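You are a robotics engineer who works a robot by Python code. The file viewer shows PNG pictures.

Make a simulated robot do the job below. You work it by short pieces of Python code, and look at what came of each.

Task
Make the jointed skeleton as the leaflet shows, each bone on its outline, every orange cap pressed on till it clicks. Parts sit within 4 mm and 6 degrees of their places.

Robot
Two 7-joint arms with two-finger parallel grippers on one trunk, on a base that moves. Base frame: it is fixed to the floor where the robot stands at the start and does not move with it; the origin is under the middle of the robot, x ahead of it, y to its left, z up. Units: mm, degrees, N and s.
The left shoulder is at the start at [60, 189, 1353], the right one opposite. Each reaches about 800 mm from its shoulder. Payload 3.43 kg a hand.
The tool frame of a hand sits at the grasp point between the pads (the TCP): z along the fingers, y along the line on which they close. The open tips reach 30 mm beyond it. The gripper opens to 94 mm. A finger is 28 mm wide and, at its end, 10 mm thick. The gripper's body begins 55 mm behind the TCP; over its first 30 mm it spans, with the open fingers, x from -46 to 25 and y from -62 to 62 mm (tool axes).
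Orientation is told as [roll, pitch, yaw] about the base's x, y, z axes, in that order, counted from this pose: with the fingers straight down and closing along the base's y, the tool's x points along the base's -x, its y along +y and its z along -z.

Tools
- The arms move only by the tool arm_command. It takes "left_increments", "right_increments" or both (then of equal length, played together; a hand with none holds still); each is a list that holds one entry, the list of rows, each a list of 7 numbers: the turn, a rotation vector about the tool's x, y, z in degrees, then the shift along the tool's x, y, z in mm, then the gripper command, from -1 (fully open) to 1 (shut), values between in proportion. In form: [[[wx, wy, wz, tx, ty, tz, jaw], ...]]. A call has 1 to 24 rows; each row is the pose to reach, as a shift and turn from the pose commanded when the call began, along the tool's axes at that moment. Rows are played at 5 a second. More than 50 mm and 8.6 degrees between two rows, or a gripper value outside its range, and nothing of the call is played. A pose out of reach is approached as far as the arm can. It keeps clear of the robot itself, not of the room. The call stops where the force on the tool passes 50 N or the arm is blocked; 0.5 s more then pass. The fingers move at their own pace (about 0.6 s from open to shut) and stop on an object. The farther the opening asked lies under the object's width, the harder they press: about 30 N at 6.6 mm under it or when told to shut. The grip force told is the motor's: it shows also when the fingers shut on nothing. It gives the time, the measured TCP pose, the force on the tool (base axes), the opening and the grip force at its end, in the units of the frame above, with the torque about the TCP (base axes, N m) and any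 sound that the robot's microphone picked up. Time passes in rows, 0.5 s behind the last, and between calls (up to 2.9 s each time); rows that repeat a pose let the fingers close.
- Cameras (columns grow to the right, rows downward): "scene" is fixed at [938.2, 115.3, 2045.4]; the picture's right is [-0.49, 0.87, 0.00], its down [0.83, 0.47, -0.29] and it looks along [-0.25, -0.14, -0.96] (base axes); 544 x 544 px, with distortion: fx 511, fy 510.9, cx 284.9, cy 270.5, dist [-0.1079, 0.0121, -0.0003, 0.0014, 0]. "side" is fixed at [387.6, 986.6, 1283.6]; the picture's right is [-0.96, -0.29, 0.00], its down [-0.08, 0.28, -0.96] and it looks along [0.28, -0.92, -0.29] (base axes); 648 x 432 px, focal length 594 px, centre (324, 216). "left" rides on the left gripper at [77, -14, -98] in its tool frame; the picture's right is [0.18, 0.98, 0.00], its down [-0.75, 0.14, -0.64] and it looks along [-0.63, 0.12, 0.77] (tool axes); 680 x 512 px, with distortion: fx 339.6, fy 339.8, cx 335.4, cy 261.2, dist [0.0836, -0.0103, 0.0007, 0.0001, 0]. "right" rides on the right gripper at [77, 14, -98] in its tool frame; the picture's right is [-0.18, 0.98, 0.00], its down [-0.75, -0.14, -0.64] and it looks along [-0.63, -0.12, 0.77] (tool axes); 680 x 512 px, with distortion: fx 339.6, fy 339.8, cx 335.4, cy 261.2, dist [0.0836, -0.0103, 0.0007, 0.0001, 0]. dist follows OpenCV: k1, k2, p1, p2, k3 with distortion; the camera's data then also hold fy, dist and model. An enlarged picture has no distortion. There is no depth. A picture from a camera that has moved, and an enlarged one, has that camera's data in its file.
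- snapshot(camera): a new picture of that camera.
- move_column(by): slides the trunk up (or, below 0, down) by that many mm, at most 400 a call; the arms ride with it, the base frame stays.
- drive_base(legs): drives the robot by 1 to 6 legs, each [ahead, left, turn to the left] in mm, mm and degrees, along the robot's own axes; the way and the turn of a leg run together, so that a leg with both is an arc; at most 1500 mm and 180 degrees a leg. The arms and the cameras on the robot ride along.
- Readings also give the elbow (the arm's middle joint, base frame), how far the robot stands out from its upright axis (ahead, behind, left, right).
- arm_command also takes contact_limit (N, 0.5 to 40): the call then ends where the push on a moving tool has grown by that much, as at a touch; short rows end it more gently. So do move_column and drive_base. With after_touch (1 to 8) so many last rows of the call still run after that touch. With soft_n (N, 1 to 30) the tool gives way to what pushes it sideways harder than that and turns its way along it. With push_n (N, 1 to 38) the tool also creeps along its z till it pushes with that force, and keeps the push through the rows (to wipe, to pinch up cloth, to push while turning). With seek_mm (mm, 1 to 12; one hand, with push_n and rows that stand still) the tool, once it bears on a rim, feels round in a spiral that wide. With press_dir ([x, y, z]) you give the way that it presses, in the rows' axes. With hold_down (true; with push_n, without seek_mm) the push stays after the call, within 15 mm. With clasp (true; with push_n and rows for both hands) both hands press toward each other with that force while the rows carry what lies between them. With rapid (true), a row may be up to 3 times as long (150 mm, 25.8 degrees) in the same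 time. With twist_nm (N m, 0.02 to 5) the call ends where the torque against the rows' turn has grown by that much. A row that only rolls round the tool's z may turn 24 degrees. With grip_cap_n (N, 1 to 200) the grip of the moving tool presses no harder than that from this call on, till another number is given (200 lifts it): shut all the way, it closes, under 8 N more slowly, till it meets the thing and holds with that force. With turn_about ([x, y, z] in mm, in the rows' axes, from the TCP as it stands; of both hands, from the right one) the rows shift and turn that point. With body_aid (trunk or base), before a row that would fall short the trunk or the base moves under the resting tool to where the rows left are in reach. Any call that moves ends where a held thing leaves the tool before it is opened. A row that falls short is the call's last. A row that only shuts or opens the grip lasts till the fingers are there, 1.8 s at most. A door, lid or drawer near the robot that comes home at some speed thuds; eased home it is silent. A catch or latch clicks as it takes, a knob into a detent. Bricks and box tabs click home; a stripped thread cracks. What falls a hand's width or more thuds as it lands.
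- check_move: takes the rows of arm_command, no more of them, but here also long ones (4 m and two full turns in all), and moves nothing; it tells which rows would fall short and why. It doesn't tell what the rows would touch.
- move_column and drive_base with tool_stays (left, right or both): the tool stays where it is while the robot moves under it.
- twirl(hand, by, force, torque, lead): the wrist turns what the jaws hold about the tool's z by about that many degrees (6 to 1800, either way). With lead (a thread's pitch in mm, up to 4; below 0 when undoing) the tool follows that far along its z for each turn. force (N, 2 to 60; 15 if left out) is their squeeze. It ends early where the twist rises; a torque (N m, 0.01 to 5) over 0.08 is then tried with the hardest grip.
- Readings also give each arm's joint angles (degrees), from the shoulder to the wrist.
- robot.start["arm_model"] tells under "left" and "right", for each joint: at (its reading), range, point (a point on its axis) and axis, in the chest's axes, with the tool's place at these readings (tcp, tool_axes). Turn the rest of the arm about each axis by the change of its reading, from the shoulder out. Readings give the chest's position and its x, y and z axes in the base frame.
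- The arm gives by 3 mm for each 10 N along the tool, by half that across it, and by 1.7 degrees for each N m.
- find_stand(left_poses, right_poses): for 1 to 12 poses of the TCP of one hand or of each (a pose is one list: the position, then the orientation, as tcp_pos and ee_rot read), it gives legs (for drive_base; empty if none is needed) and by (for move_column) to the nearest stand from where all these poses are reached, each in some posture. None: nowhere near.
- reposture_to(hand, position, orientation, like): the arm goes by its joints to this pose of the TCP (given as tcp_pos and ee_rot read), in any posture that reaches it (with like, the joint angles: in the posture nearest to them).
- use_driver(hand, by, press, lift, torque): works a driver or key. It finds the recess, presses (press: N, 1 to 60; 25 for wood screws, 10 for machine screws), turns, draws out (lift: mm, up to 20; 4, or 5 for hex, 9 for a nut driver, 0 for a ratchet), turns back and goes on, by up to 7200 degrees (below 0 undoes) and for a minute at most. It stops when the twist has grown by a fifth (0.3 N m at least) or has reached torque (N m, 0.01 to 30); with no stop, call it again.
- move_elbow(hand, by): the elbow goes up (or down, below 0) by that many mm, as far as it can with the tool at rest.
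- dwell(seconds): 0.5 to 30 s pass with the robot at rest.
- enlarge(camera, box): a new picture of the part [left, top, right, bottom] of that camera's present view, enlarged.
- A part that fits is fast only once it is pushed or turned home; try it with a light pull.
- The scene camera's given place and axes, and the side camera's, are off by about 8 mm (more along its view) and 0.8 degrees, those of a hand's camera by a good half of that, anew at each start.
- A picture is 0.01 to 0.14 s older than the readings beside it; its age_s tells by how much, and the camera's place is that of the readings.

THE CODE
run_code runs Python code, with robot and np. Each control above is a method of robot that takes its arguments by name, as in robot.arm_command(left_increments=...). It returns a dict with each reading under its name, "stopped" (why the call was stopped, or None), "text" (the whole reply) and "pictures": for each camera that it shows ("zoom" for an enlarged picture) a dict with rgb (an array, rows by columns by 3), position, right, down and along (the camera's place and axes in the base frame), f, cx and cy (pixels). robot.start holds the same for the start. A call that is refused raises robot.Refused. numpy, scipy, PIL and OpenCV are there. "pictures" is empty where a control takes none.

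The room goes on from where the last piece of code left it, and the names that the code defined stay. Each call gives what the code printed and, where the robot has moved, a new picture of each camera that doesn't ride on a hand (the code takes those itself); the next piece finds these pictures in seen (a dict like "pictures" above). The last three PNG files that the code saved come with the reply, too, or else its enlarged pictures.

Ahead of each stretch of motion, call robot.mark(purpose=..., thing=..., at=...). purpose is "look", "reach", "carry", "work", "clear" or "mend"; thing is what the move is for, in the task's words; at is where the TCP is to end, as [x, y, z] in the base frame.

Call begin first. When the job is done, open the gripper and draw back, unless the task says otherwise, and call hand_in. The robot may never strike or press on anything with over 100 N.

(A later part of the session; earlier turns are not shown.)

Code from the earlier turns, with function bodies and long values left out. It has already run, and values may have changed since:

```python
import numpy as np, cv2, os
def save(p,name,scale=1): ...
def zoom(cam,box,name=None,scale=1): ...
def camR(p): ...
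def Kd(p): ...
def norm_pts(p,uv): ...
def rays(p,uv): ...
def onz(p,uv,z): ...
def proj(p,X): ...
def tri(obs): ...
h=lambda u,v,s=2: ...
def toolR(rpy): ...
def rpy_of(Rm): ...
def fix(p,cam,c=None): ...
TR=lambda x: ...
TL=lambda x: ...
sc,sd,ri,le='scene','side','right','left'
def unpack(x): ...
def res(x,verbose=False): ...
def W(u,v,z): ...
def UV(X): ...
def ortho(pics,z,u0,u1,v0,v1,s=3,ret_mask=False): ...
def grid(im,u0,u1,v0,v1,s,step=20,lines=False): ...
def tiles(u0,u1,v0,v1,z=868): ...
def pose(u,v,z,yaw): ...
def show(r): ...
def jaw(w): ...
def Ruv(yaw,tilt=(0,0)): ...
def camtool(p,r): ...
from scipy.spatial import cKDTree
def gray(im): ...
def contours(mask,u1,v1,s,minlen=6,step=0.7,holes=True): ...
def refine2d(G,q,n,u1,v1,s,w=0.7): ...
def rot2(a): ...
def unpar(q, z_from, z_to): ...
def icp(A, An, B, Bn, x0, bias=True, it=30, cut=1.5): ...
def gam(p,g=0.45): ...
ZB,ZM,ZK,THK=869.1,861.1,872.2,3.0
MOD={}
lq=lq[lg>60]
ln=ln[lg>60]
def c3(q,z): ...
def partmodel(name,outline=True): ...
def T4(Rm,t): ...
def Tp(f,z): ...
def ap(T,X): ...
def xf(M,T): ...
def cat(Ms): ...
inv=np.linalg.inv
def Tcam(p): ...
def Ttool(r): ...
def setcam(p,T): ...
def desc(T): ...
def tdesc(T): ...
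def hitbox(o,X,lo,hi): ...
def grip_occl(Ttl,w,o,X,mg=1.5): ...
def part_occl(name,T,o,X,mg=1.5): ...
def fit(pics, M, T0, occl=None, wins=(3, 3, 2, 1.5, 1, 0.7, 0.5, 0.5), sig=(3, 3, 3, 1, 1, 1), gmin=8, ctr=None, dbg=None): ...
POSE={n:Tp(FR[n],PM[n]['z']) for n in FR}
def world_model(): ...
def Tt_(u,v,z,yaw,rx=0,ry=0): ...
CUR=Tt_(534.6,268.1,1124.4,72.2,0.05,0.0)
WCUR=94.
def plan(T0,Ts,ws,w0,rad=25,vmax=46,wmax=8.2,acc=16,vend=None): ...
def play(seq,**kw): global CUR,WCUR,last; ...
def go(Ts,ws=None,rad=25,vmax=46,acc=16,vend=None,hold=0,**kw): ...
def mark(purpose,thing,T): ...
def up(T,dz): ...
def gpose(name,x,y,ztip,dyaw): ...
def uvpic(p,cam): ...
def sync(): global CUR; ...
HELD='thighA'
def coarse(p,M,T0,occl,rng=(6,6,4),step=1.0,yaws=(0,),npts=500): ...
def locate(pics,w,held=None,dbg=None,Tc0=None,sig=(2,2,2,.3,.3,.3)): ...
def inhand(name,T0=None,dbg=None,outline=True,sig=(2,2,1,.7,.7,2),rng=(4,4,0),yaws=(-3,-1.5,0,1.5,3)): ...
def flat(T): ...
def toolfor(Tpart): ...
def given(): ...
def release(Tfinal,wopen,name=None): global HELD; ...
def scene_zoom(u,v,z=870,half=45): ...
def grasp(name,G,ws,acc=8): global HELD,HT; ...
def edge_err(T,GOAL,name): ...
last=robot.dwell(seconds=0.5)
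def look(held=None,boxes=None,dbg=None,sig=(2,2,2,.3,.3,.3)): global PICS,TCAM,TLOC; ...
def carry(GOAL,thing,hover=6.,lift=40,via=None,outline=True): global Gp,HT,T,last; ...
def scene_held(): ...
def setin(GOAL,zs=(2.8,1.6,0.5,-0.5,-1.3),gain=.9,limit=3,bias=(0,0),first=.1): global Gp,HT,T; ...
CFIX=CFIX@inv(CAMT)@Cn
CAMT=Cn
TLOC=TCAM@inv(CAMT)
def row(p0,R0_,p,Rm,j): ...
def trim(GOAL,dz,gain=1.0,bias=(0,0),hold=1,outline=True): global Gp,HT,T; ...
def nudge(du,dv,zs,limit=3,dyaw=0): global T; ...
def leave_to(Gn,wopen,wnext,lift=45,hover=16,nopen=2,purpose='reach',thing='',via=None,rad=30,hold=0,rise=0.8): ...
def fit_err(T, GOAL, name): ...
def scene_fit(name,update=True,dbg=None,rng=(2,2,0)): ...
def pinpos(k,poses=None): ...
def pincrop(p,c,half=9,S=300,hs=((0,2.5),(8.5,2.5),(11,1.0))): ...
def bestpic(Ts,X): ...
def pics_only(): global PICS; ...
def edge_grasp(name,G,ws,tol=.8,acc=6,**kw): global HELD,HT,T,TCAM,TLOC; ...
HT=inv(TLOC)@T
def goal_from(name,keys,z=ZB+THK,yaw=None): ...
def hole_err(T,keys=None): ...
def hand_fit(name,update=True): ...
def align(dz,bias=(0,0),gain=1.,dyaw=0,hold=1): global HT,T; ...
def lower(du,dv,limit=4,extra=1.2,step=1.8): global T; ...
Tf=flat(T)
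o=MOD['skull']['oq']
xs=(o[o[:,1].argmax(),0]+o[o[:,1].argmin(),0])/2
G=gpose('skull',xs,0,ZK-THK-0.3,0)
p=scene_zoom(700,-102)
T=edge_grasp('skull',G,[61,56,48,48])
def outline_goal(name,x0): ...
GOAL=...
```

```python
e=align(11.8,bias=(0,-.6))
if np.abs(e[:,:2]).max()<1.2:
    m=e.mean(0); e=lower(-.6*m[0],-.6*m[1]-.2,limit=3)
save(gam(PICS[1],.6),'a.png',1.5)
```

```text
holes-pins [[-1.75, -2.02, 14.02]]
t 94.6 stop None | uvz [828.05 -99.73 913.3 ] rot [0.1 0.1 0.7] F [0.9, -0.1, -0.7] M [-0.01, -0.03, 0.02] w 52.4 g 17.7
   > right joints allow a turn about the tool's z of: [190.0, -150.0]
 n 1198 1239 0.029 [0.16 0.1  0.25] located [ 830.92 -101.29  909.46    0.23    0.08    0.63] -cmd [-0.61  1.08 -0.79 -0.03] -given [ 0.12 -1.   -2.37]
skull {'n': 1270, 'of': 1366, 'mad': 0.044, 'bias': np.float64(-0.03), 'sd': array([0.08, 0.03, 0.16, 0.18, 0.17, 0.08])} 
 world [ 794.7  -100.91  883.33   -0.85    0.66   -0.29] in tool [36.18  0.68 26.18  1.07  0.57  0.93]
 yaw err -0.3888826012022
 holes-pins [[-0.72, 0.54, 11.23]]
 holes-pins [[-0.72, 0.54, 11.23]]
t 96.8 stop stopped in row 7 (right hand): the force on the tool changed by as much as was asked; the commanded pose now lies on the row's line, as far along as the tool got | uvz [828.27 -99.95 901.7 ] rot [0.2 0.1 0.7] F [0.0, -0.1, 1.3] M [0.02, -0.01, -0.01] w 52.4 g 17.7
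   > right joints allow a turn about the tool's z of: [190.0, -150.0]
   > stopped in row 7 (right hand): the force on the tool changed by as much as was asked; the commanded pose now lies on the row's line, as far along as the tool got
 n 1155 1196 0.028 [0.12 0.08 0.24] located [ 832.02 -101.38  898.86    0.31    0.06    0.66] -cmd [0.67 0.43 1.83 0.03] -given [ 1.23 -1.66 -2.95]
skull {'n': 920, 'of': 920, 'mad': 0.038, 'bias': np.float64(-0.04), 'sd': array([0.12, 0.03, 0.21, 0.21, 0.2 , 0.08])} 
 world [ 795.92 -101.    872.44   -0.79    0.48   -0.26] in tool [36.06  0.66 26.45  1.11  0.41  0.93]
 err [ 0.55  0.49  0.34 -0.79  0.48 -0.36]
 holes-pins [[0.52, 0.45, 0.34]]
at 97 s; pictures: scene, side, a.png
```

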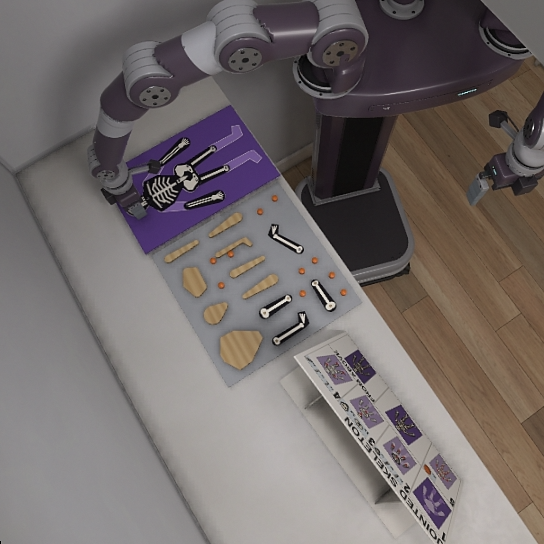

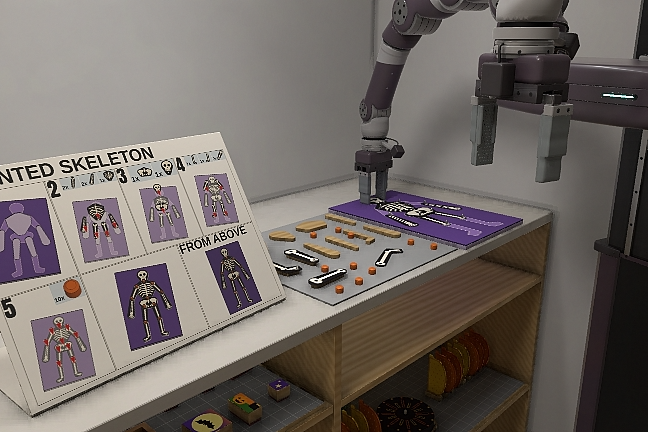

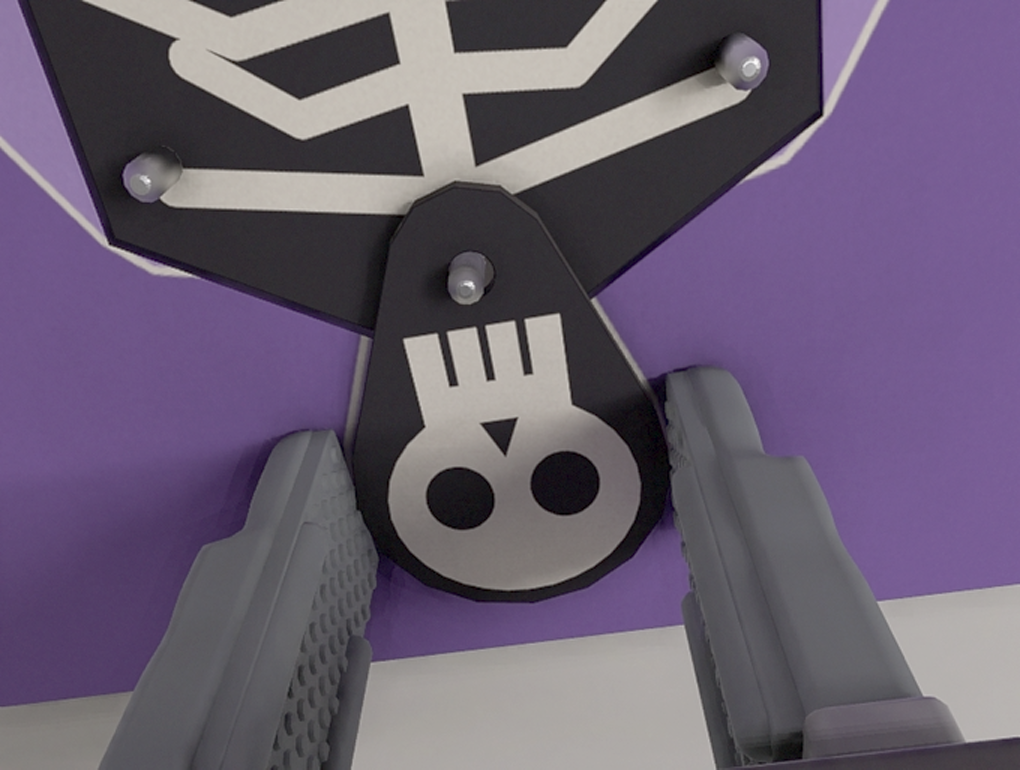

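```python
sync(); Tf=flat(T); Tf[2,3]=ZB+THK; release(Tf,66)
o=MOD['shinR']['oq']
for x in(-15,-26,-40,-54): k=np.abs(o[:,0]-x)<1; print(x,o[k,1].min(),o[k,1].max())
G=gpose('shinR',-40,0,ZK-THK-0.3,0); print(tdesc(G))
leave_to(G,64,34,thing='shin bone',hover=11,lift=44,hold=1,rise=1.2)
BOX=([130,20,540,328],)
look(dbg='a.png'); THING='shin bone'
for n in ('skull','pelvis','rib','thighA','thighB'): p=scene_fit(n)
p=scene_zoom(800,-102); save(p,'b.png',1.5)
```

```text
-15 -10.690756102557696 12.184034036289086
-26 -10.381568272156382 11.634924759670666
-40 -9.96276932608636 11.36636546152383
-54 -9.591931701378417 9.56770170962494
[672.3  377.05 898.9    0.     0.    -0.03]
rows 20
t 101.9 stop None | uvz [668.72 376.07 912.6 ] rot [-0.2  0.2  0.2] F [0.1, 0.1, 0.6] M [0.0, -0.04, 0.0] w 34.5 g 0.3
   > right joints allow a turn about the tool's z of: [120.0, -220.0]
 n 1286 1286 0.036 [0.06 0.05 0.12] located [671.58 376.84 909.49  -0.25  -0.01  -0.09] -cmd [-0.72 -0.21 -0.41 -0.06] -given [-0.74  1.29 -2.17]
scene skull [ 795.71 -100.93   -0.24] was [ 795.92 -101.     -0.26] 460 460 0.034
scene pelvis [ 704.58 -101.25    0.32] was [ 705.46 -100.71    0.43] 556 556 0.035
scene rib [ 775.39 -101.51    0.07] was [ 775.48 -101.52    0.08] 1311 1311 0.026
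scene thighA [ 666.55 -125.38    7.15] was [ 666.9  -125.44    7.14] 245 245 0.03
scene thighB [666.67 -77.54  -6.86] was [666.52 -77.91  -7.09] 249 249 0.036
at 102 s; pictures: scene, side, a.png, b.png
```

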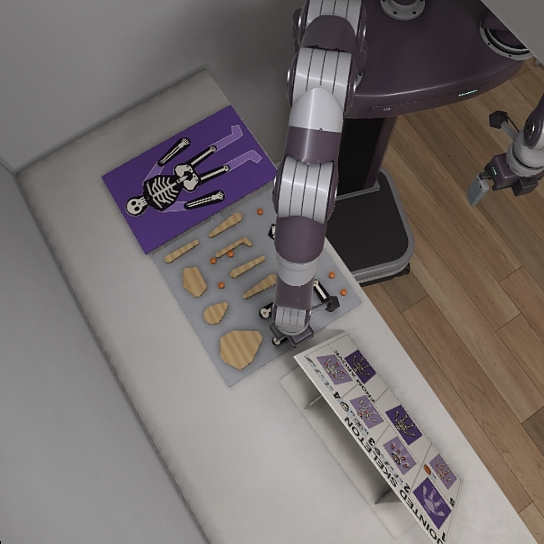

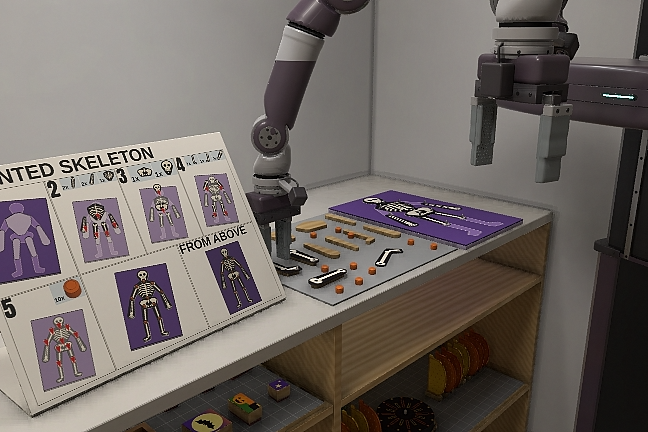

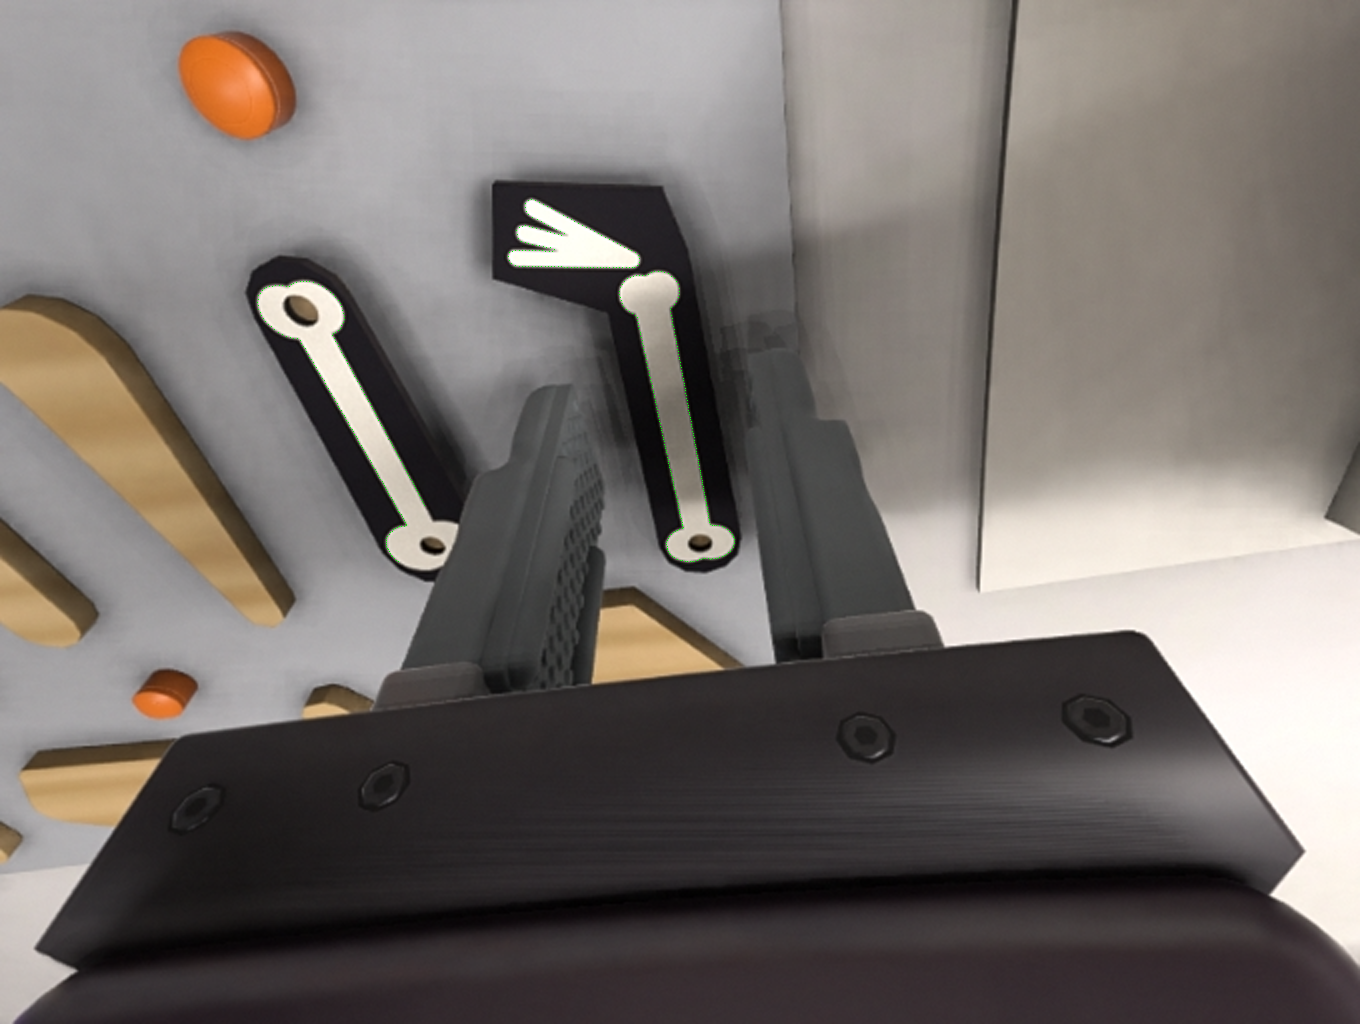

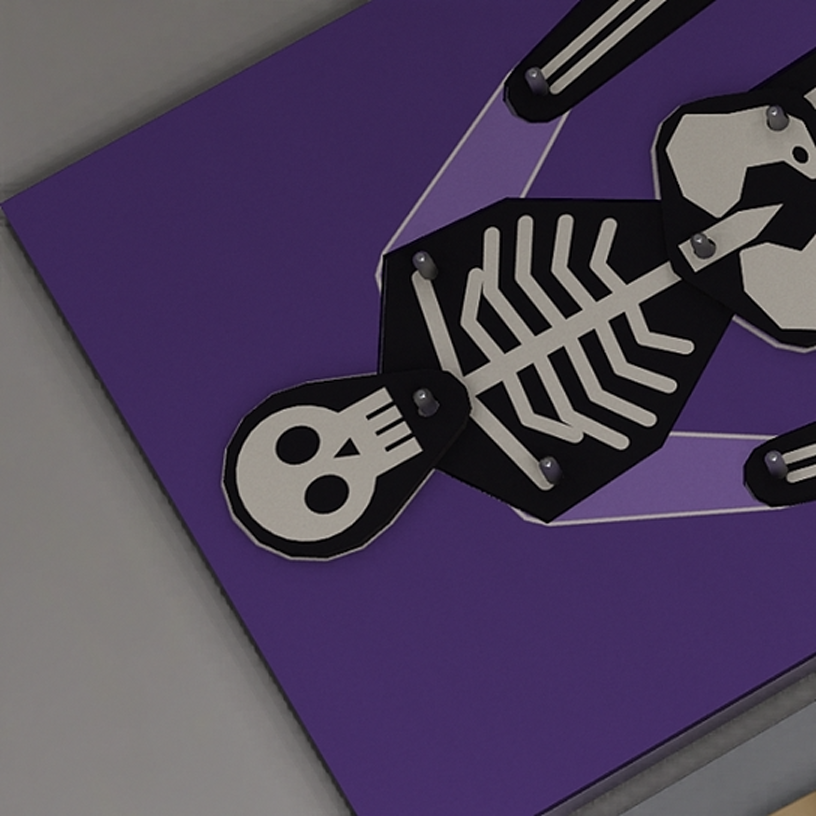

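```python
MOD['shinR']['oq']=MOD['shinL']['oq']*[1,-1]+[.32,0]; MOD['shinR']['on']=MOD['shinL']['on']*[1,-1]; MOD['shinR']['holes'][0,1]=0
T=edge_grasp('shinR',G,[28,22,14,14]); save(PICS[1],'b.png',1.2)
if 17<last['right_gripper_width']<22:
    KEYS=['kneeR']; GOAL=goal_from('shinR',KEYS,yaw=0.3)
    sync(); Gp=toolfor(GOAL); print(robot.check_move(right_increments=[[row(CUR[:3,3],CUR[:3,:3],t[:3,3],t[:3,:3],0) for t in (up(CUR,40),Tt_(610,120,940,0),up(Gp,40),Gp)]])['text'])
    carry(GOAL,'shin bone',hover=14.5,lift=38); hole_err(T); save(gam(PICS[0],.6),'a.png',2); print(last['right_joint angles'])
```

```text
t 102.8 stop None | uvz [669.02 376.79 902.1 ] rot [-0.3  0.3  0.2] F [-0.1, -0.1, -0.1] M [0.0, 0.02, 0.0] w 34.5 g 0.1
   > right joints allow a turn about the tool's z of: [120.0, -220.0]
 n 1273 1273 0.035 [0.05 0.04 0.11] located [671.55 376.89 900.21  -0.28   0.03  -0.11] -cmd [-0.75 -0.16  1.31 -0.02] -given [ 0.24  0.51 -2.36]
dz -1.3110558685496017
t 104.0 stop None | uvz [670.12 377.26 902.1 ] rot [-0.1  0.3  0.2] F [-0.2, -0.1, 0.5] M [-0.03, 0.0, -0.01] w 19.2 g 24.0
   > right joints allow a turn about the tool's z of: [120.0, -220.0]
shinR {'n': 1056, 'of': 1056, 'mad': 0.04, 'bias': np.float64(-0.04), 'sd': array([0.07, 0.03, 0.18, 0.37, 0.13, 0.05])} 
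 world [711.7  376.67 873.34  -0.7   -0.11  -0.31] in tool [-40.16  -0.02  25.54   0.42  -0.13   0.2 ]
goal [ 586.35 -135.41] 0.3 misfit [[0.0, 0.0]]
every row is in reach
rows 21
t 108.9 stop None | uvz [ 546.61 -135.32  913.9 ] rot [0.  0.1 0.4] F [0.9, 0.7, 0.1] M [-0.02, 0.04, -0.01] w 19.2 g 23.5
   > right joints allow a turn about the tool's z of: [220.0, -120.0]
 n 1743 1794 0.049 [0.07 0.09 0.18] located [ 547.05 -136.97  911.89    0.12   -0.37    0.33] -cmd [ 0.84 -1.34 -0.27 -0.17] -given [-1.66 -1.75 -2.91]
shinR {'n': 972, 'of': 1052, 'mad': 0.04, 'bias': np.float64(-0.04), 'sd': array([0.1 , 0.03, 0.21, 0.38, 0.15, 0.05])} 
 world [ 587.55 -136.68  886.54   -0.3    -0.56    0.19] in tool [-40.34   0.    25.61   0.41  -0.19   0.13]
 goal [ 586.35 -135.41  872.1     0.      0.      0.3 ] err [ 1.19 -1.27 14.44 -0.3  -0.56 -0.11] worst 1.7593583087061229
 holes-pins [[1.22, -1.28, 14.44]]
[120.1, 55.5, 39.8, 100.0, 0.3, -15.3, -48.7]
at 109 s; pictures: scene, side, b.png, a.png
```

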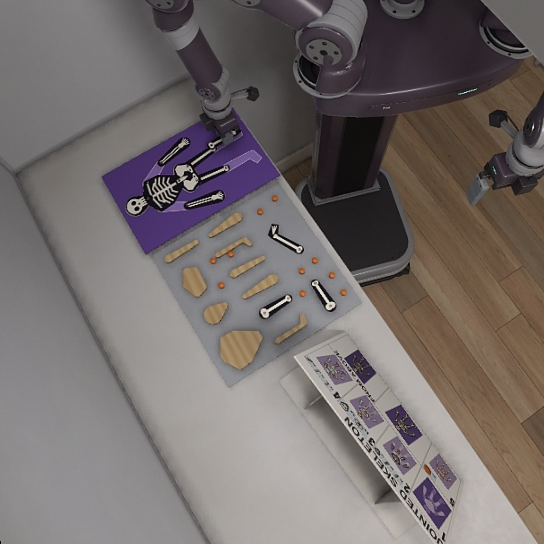

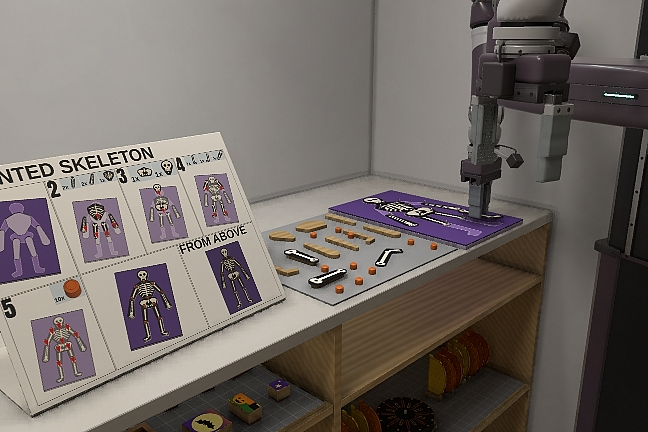

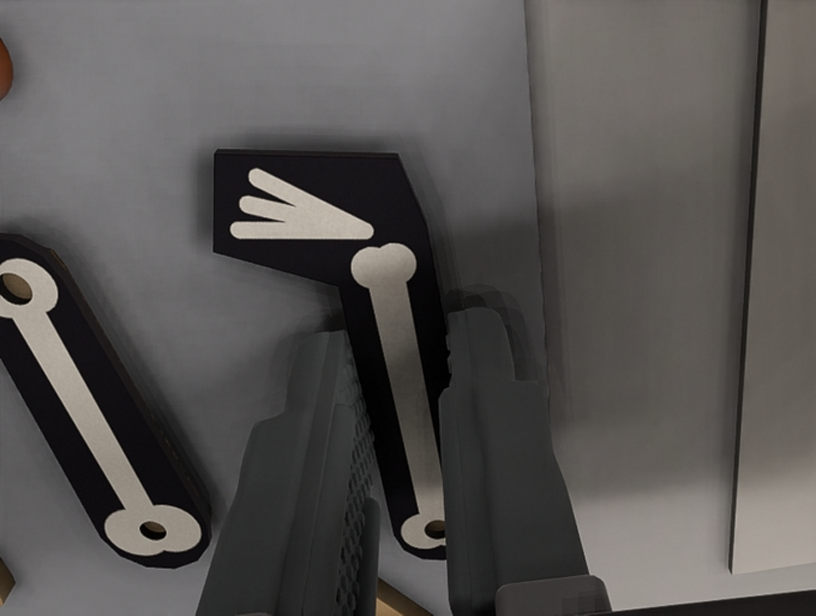

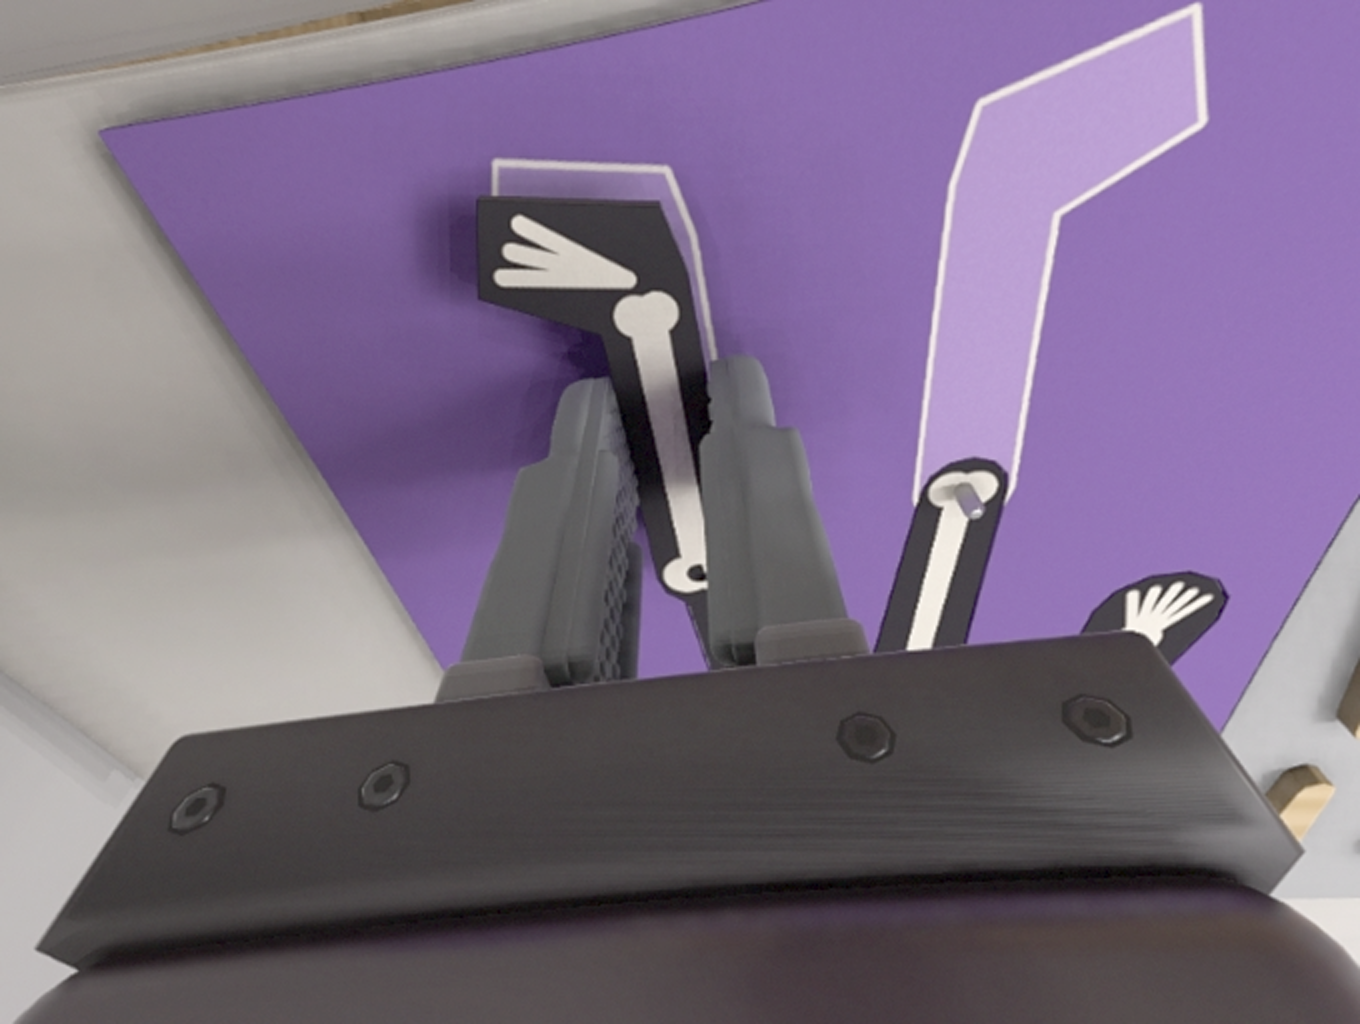

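```python
e=align(11.8,bias=(0,-.3))
p=scene_held()
if np.abs(e[:,:2]).max()<1.2:
    m=e.mean(0); e=lower(-.6*m[0],-.6*m[1]-.2,limit=3,extra=0)
save(gam(scene_zoom(560,-136),.7),'a.png',1.5)
```

```text
holes-pins [[1.22, -1.28, 14.44]]
t 109.6 stop None | uvz [ 544.66 -134.21  911.5 ] rot [0.  0.1 0.4] F [-0.2, 0.4, 0.2] M [0.03, -0.01, 0.02] w 19.2 g 23.3
   > right joints allow a turn about the tool's z of: [220.0, -120.0]
 n 1619 1676 0.049 [0.07 0.09 0.19] located [ 546.43 -135.95  909.57    0.11   -0.37    0.34] -cmd [0.6  0.03 0.33 0.01] -given [-0.41 -1.11 -3.2 ]
shinR {'n': 968, 'of': 1052, 'mad': 0.042, 'bias': np.float64(-0.03), 'sd': array([0.1 , 0.03, 0.22, 0.38, 0.16, 0.06])} 
 world [ 586.87 -135.66  884.29   -0.26   -0.48    0.18] in tool [-40.28   0.01  25.54   0.37  -0.11   0.16]
 yaw err -0.11963186754973976
 holes-pins [[0.55, -0.26, 12.19]]
 scene sees [ 586.97 -135.69    0.15] diff [ 0.1  -0.03 -0.03] 65 65
 holes-pins [[0.55, -0.26, 12.19]]
t 111.7 stop stopped in row 7 (right hand): the force on the tool changed by as much as was asked; the commanded pose now lies on the row's line, as far along as the tool got | uvz [ 546.11 -133.1   901.2 ] rot [0.  0.1 0.4] F [0.5, -0.9, 0.1] M [0.03, -0.04, 0.02] w 19.2 g 23.2
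   > right joints allow a turn about the tool's z of: [220.0, -120.0]
   > stopped in row 7 (right hand): the force on the tool changed by as much as was asked; the commanded pose now lies on the row's line, as far along as the tool got
 n 1347 1394 0.049 [0.15 0.08 0.34] located [ 546.75 -135.76  899.67   -0.1    -0.09    0.46] -cmd [0.65 0.24 2.28 0.13] -given [-0.37 -1.72 -1.76]
shinR {'n': 685, 'of': 686, 'mad': 0.032, 'bias': np.float64(-0.03), 'sd': array([0.17, 0.05, 0.37, 0.52, 0.24, 0.08])} 
 world [ 587.01 -135.47  874.26   -0.64   -0.15    0.3 ] in tool [-40.21   0.    25.47   0.54  -0.06   0.17]
 err [ 0.66 -0.06  2.16 -0.64 -0.15 -0.  ]
 holes-pins [[0.66, -0.09, 2.16]]
at 112 s; pictures: scene, side, a.png
```

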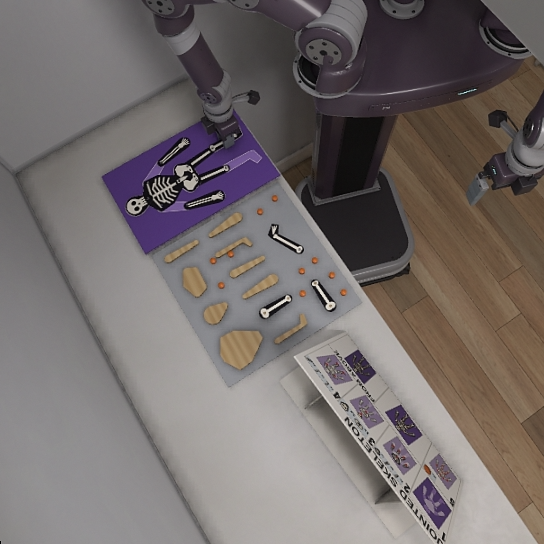

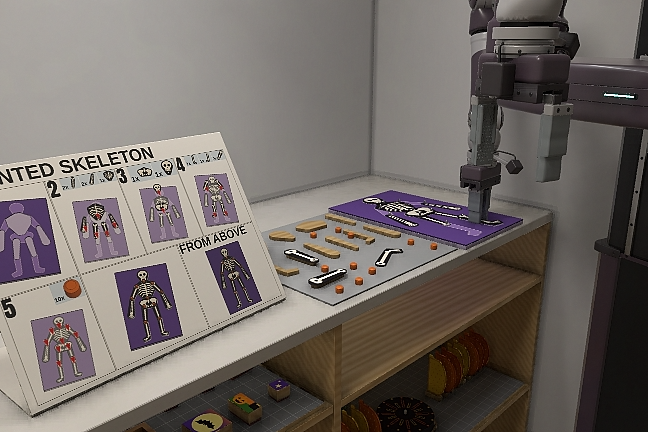

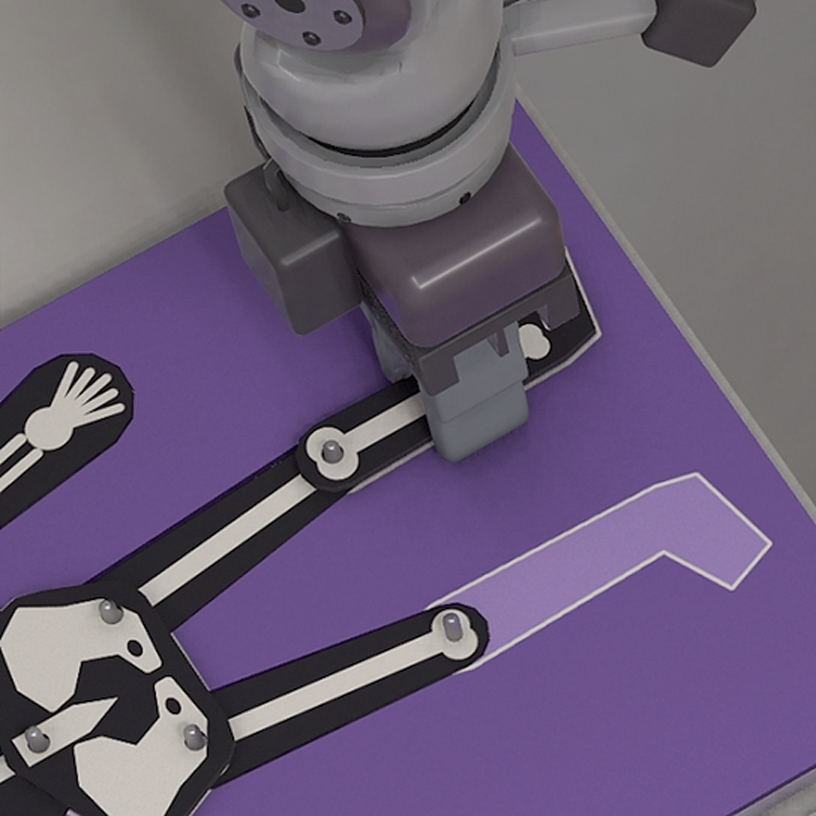

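```python
def leave_to(Gn,wopen,wnext,lift=45,hover=16,nopen=2,purpose='reach',thing='',via=None,rad=30,hold=0,rise=0.8):
    s0=[(up(CUR,rise*(i+1)/nopen),wopen) for i in range(nopen)]
    pts=[up(CUR,lift)]+(via or [])+[up(Gn,lift),up(Gn,hover)]
    ws=[wopen]+[wnext]*(len(pts)-1)
    seq=plan(s0[-1][0],pts,ws,wopen,rad,46,8.2,14,7); seq+=[seq[-1]]*hold; print('rows',len(seq)+nopen)
    if len(seq)+nopen>24: mark('clear',THING,s0[-1][0]); play(s0); s0=[]
    mark(purpose,thing,Gn); return play(s0+seq)
sync(); Tf=flat(T); Tf[2,3]=ZB+THK; release(Tf,32)
G=gpose('shinL',-40,0,ZM,0); print(tdesc(G))
leave_to(G,32,34,thing='shin bone',hover=11,lift=44,hold=1,rise=1.0)
look(dbg='a.png')
p=scene_fit('shinR'); save(p,'b.png',1.5); print(last['right_joint angles'])
```

```text
[565.13 181.39 891.1    0.     0.   117.05]
rows 23
t 117.5 stop None | uvz [563.1  183.21 904.7 ] rot [  0.    0.1 117.1] F [-0.9, 0.3, 0.5] M [0.0, 0.0, -0.02] w 33.1 g 0.0
   > right joints allow a turn about the tool's z of: [250.0, -90.0]
 n 217 979 0.157 [0.24 0.32 0.63] located [564.86 186.87 900.09  -0.    -0.02 116.99] -cmd [-0.27  5.48 -2.01 -0.06] -given [ 3.52  3.36 -4.01]
scene shinR [ 586.35 -135.15    0.22] was [ 587.01 -135.47    0.3 ] 413 413 0.042
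[36.0, 55.9, 44.0, 99.5, 0.2, -19.5, -81.1]
at 118 s; pictures: scene, side, a.png, b.png
```

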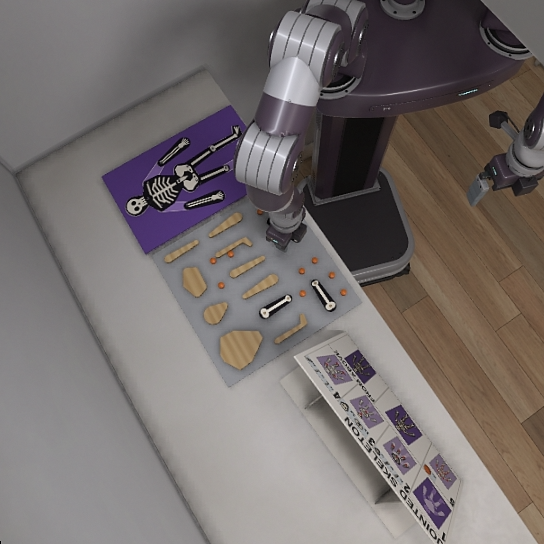

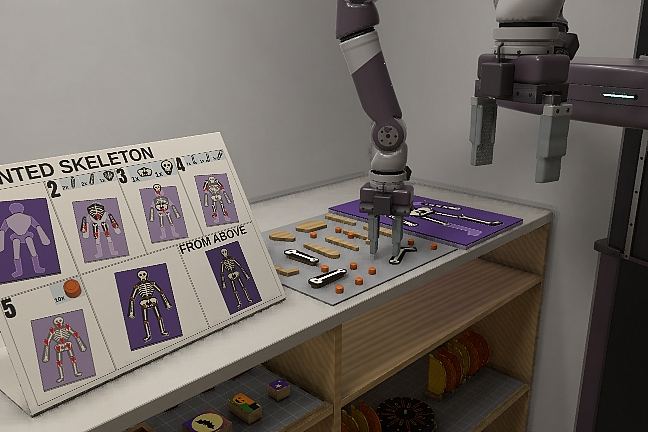

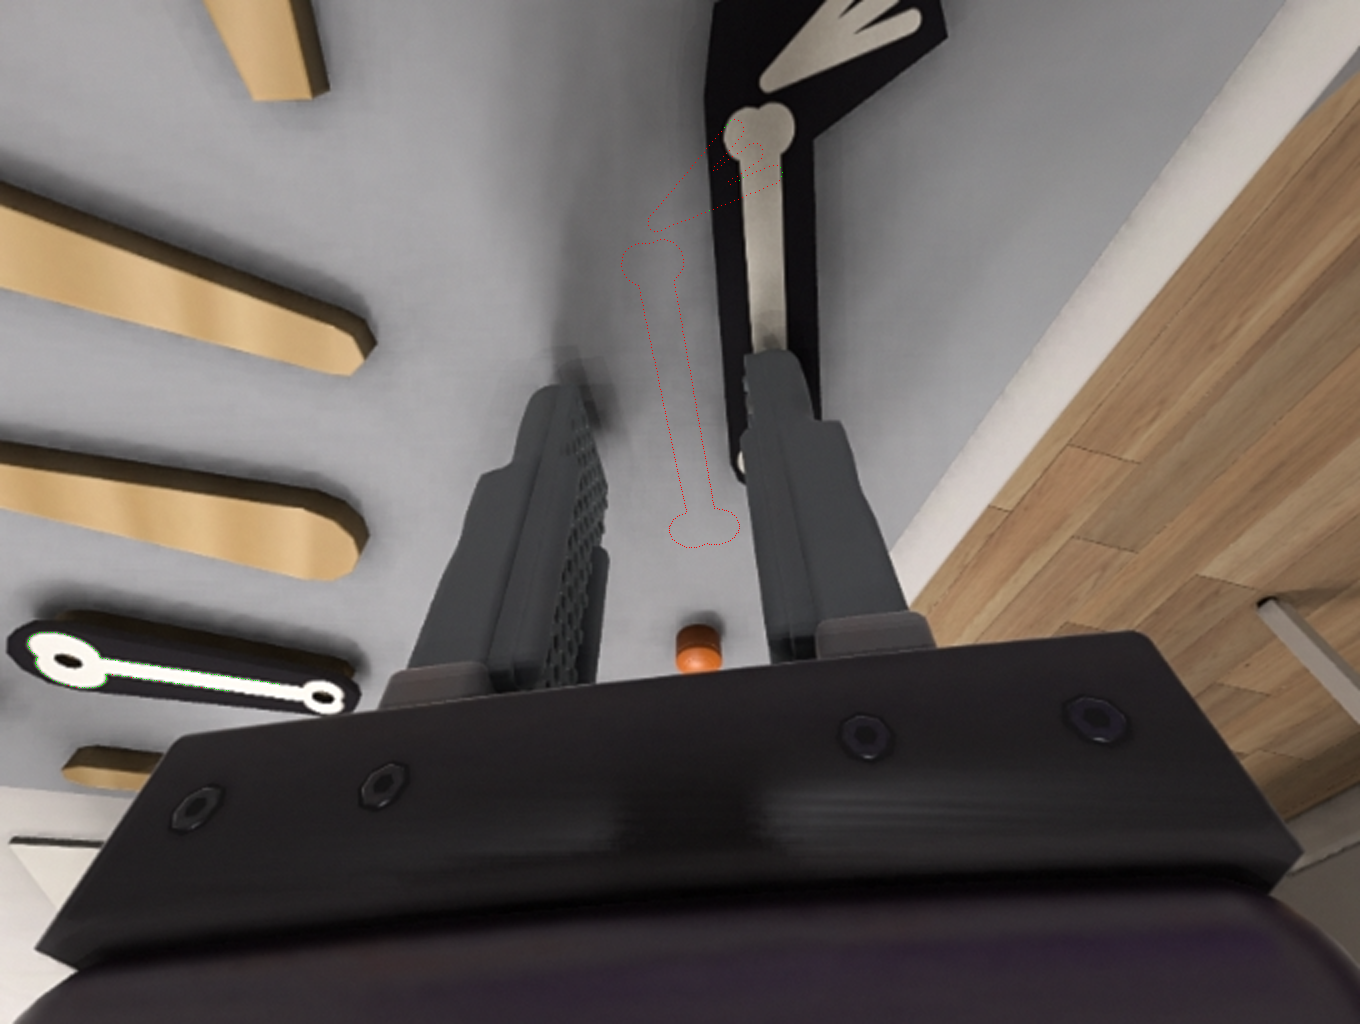

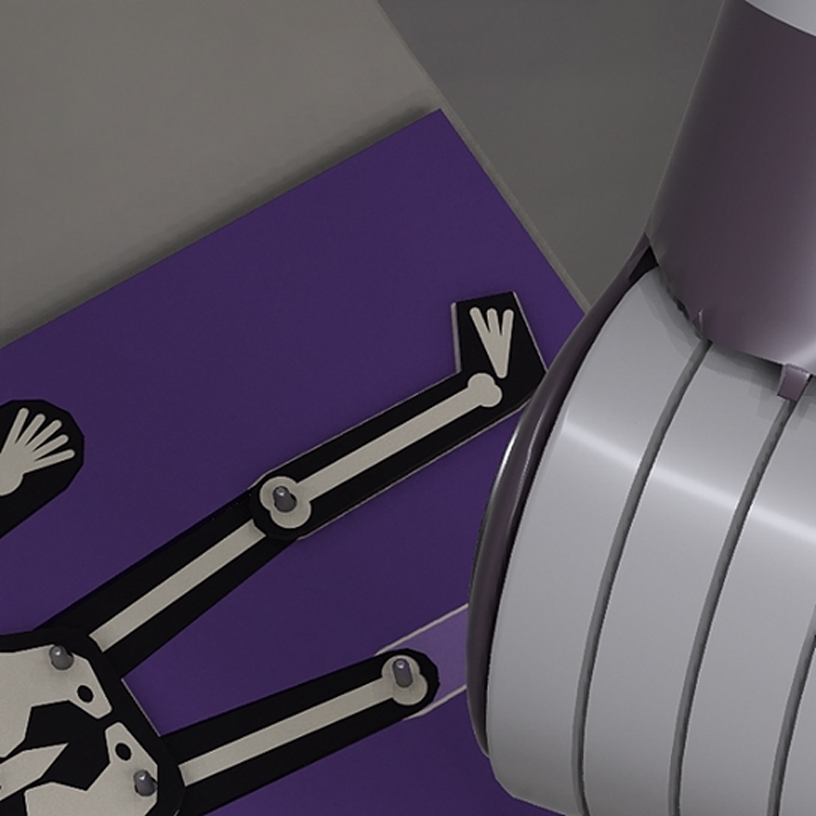

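```python
old=POSE['shinL'].copy()
Tg=Tcam(PICS[0])@CFIX; Tg[:3,3]+=[0,-.3,-2.7]; pg=setcam(PICS[0],Tg)
a=onz(pg,[h(759,133),h(770,345)],ZM+THK); print(a)
d=a[1]-a[0]; yaw=np.degrees(np.arctan2(d[1],d[0])); 
o=MOD['shinL']['pq']; k=(o[:,0]<-62)&(o[:,0]>-73)&(np.abs(o[:,1])<7); xa=o[k,0].mean(); print(xa,yaw)
POSE['shinL']=Tp([*(a[0,:2]-rot2(yaw)@[-68,0]),yaw],ZM+THK)
T_=coarse(pg,partmodel('shinL'),POSE['shinL'],lambda o,X:grip_occl(Tg@inv(CAMT),33,o,X),(5,5,0),.7,(-3,-2,-1,0,1,2,3)); POSE['shinL']=flat(T_); print(desc(T_))
zs_=zoom('side',[345,215,445,295],'b.png',2)
ps_=uvpic(zs_,sd)
T2=coarse(ps_,partmodel('shinL',False),POSE['shinL'],None,(3,3,0),.7,(-2,-1,0,1,2))
T2,info=fit([ps_],partmodel('shinL',False),T2,None,wins=(1.5,1,.7,.5),sig=(2,2,.001,.001,.001,2),gmin=15); print('side',desc(T2),info)
look(dbg='a.png'); hand_fit('shinL'); print(desc(POSE['shinL']),desc(old))
save(seen['scene'],'c.png',2)
```

```text
[[562.56 126.74 864.1 ]
 [545.86 161.98 864.1 ]]
-68.43682087921736 115.36758754568858
[533.33 188.79 864.1    0.     0.   115.37]
side [535.6  189.17 864.1    0.    -0.   115.21] {'n': 314, 'of': 386, 'mad': 0.053, 'bias': np.float64(0.01), 'sd': array([0.04, 0.05, 0.  , 0.  , 0.  , 0.07])}
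 n 572 584 0.075 [0.17 0.1  0.52] located [561.72 183.21 902.82  -0.01  -0.   116.77] -cmd [-3.41  1.82  0.72 -0.28] -given [ 0.38 -0.3  -1.28]
 hand shinL [ 0.3   0.05 -0.32] 379 379 [0.03 0.04 0.1 ] 
[533.63 188.84 864.1    0.     0.   115.05] [546.94 217.02 864.1    0.     0.   117.05]
at 118 s; pictures: b.png, a.png, c.png
```

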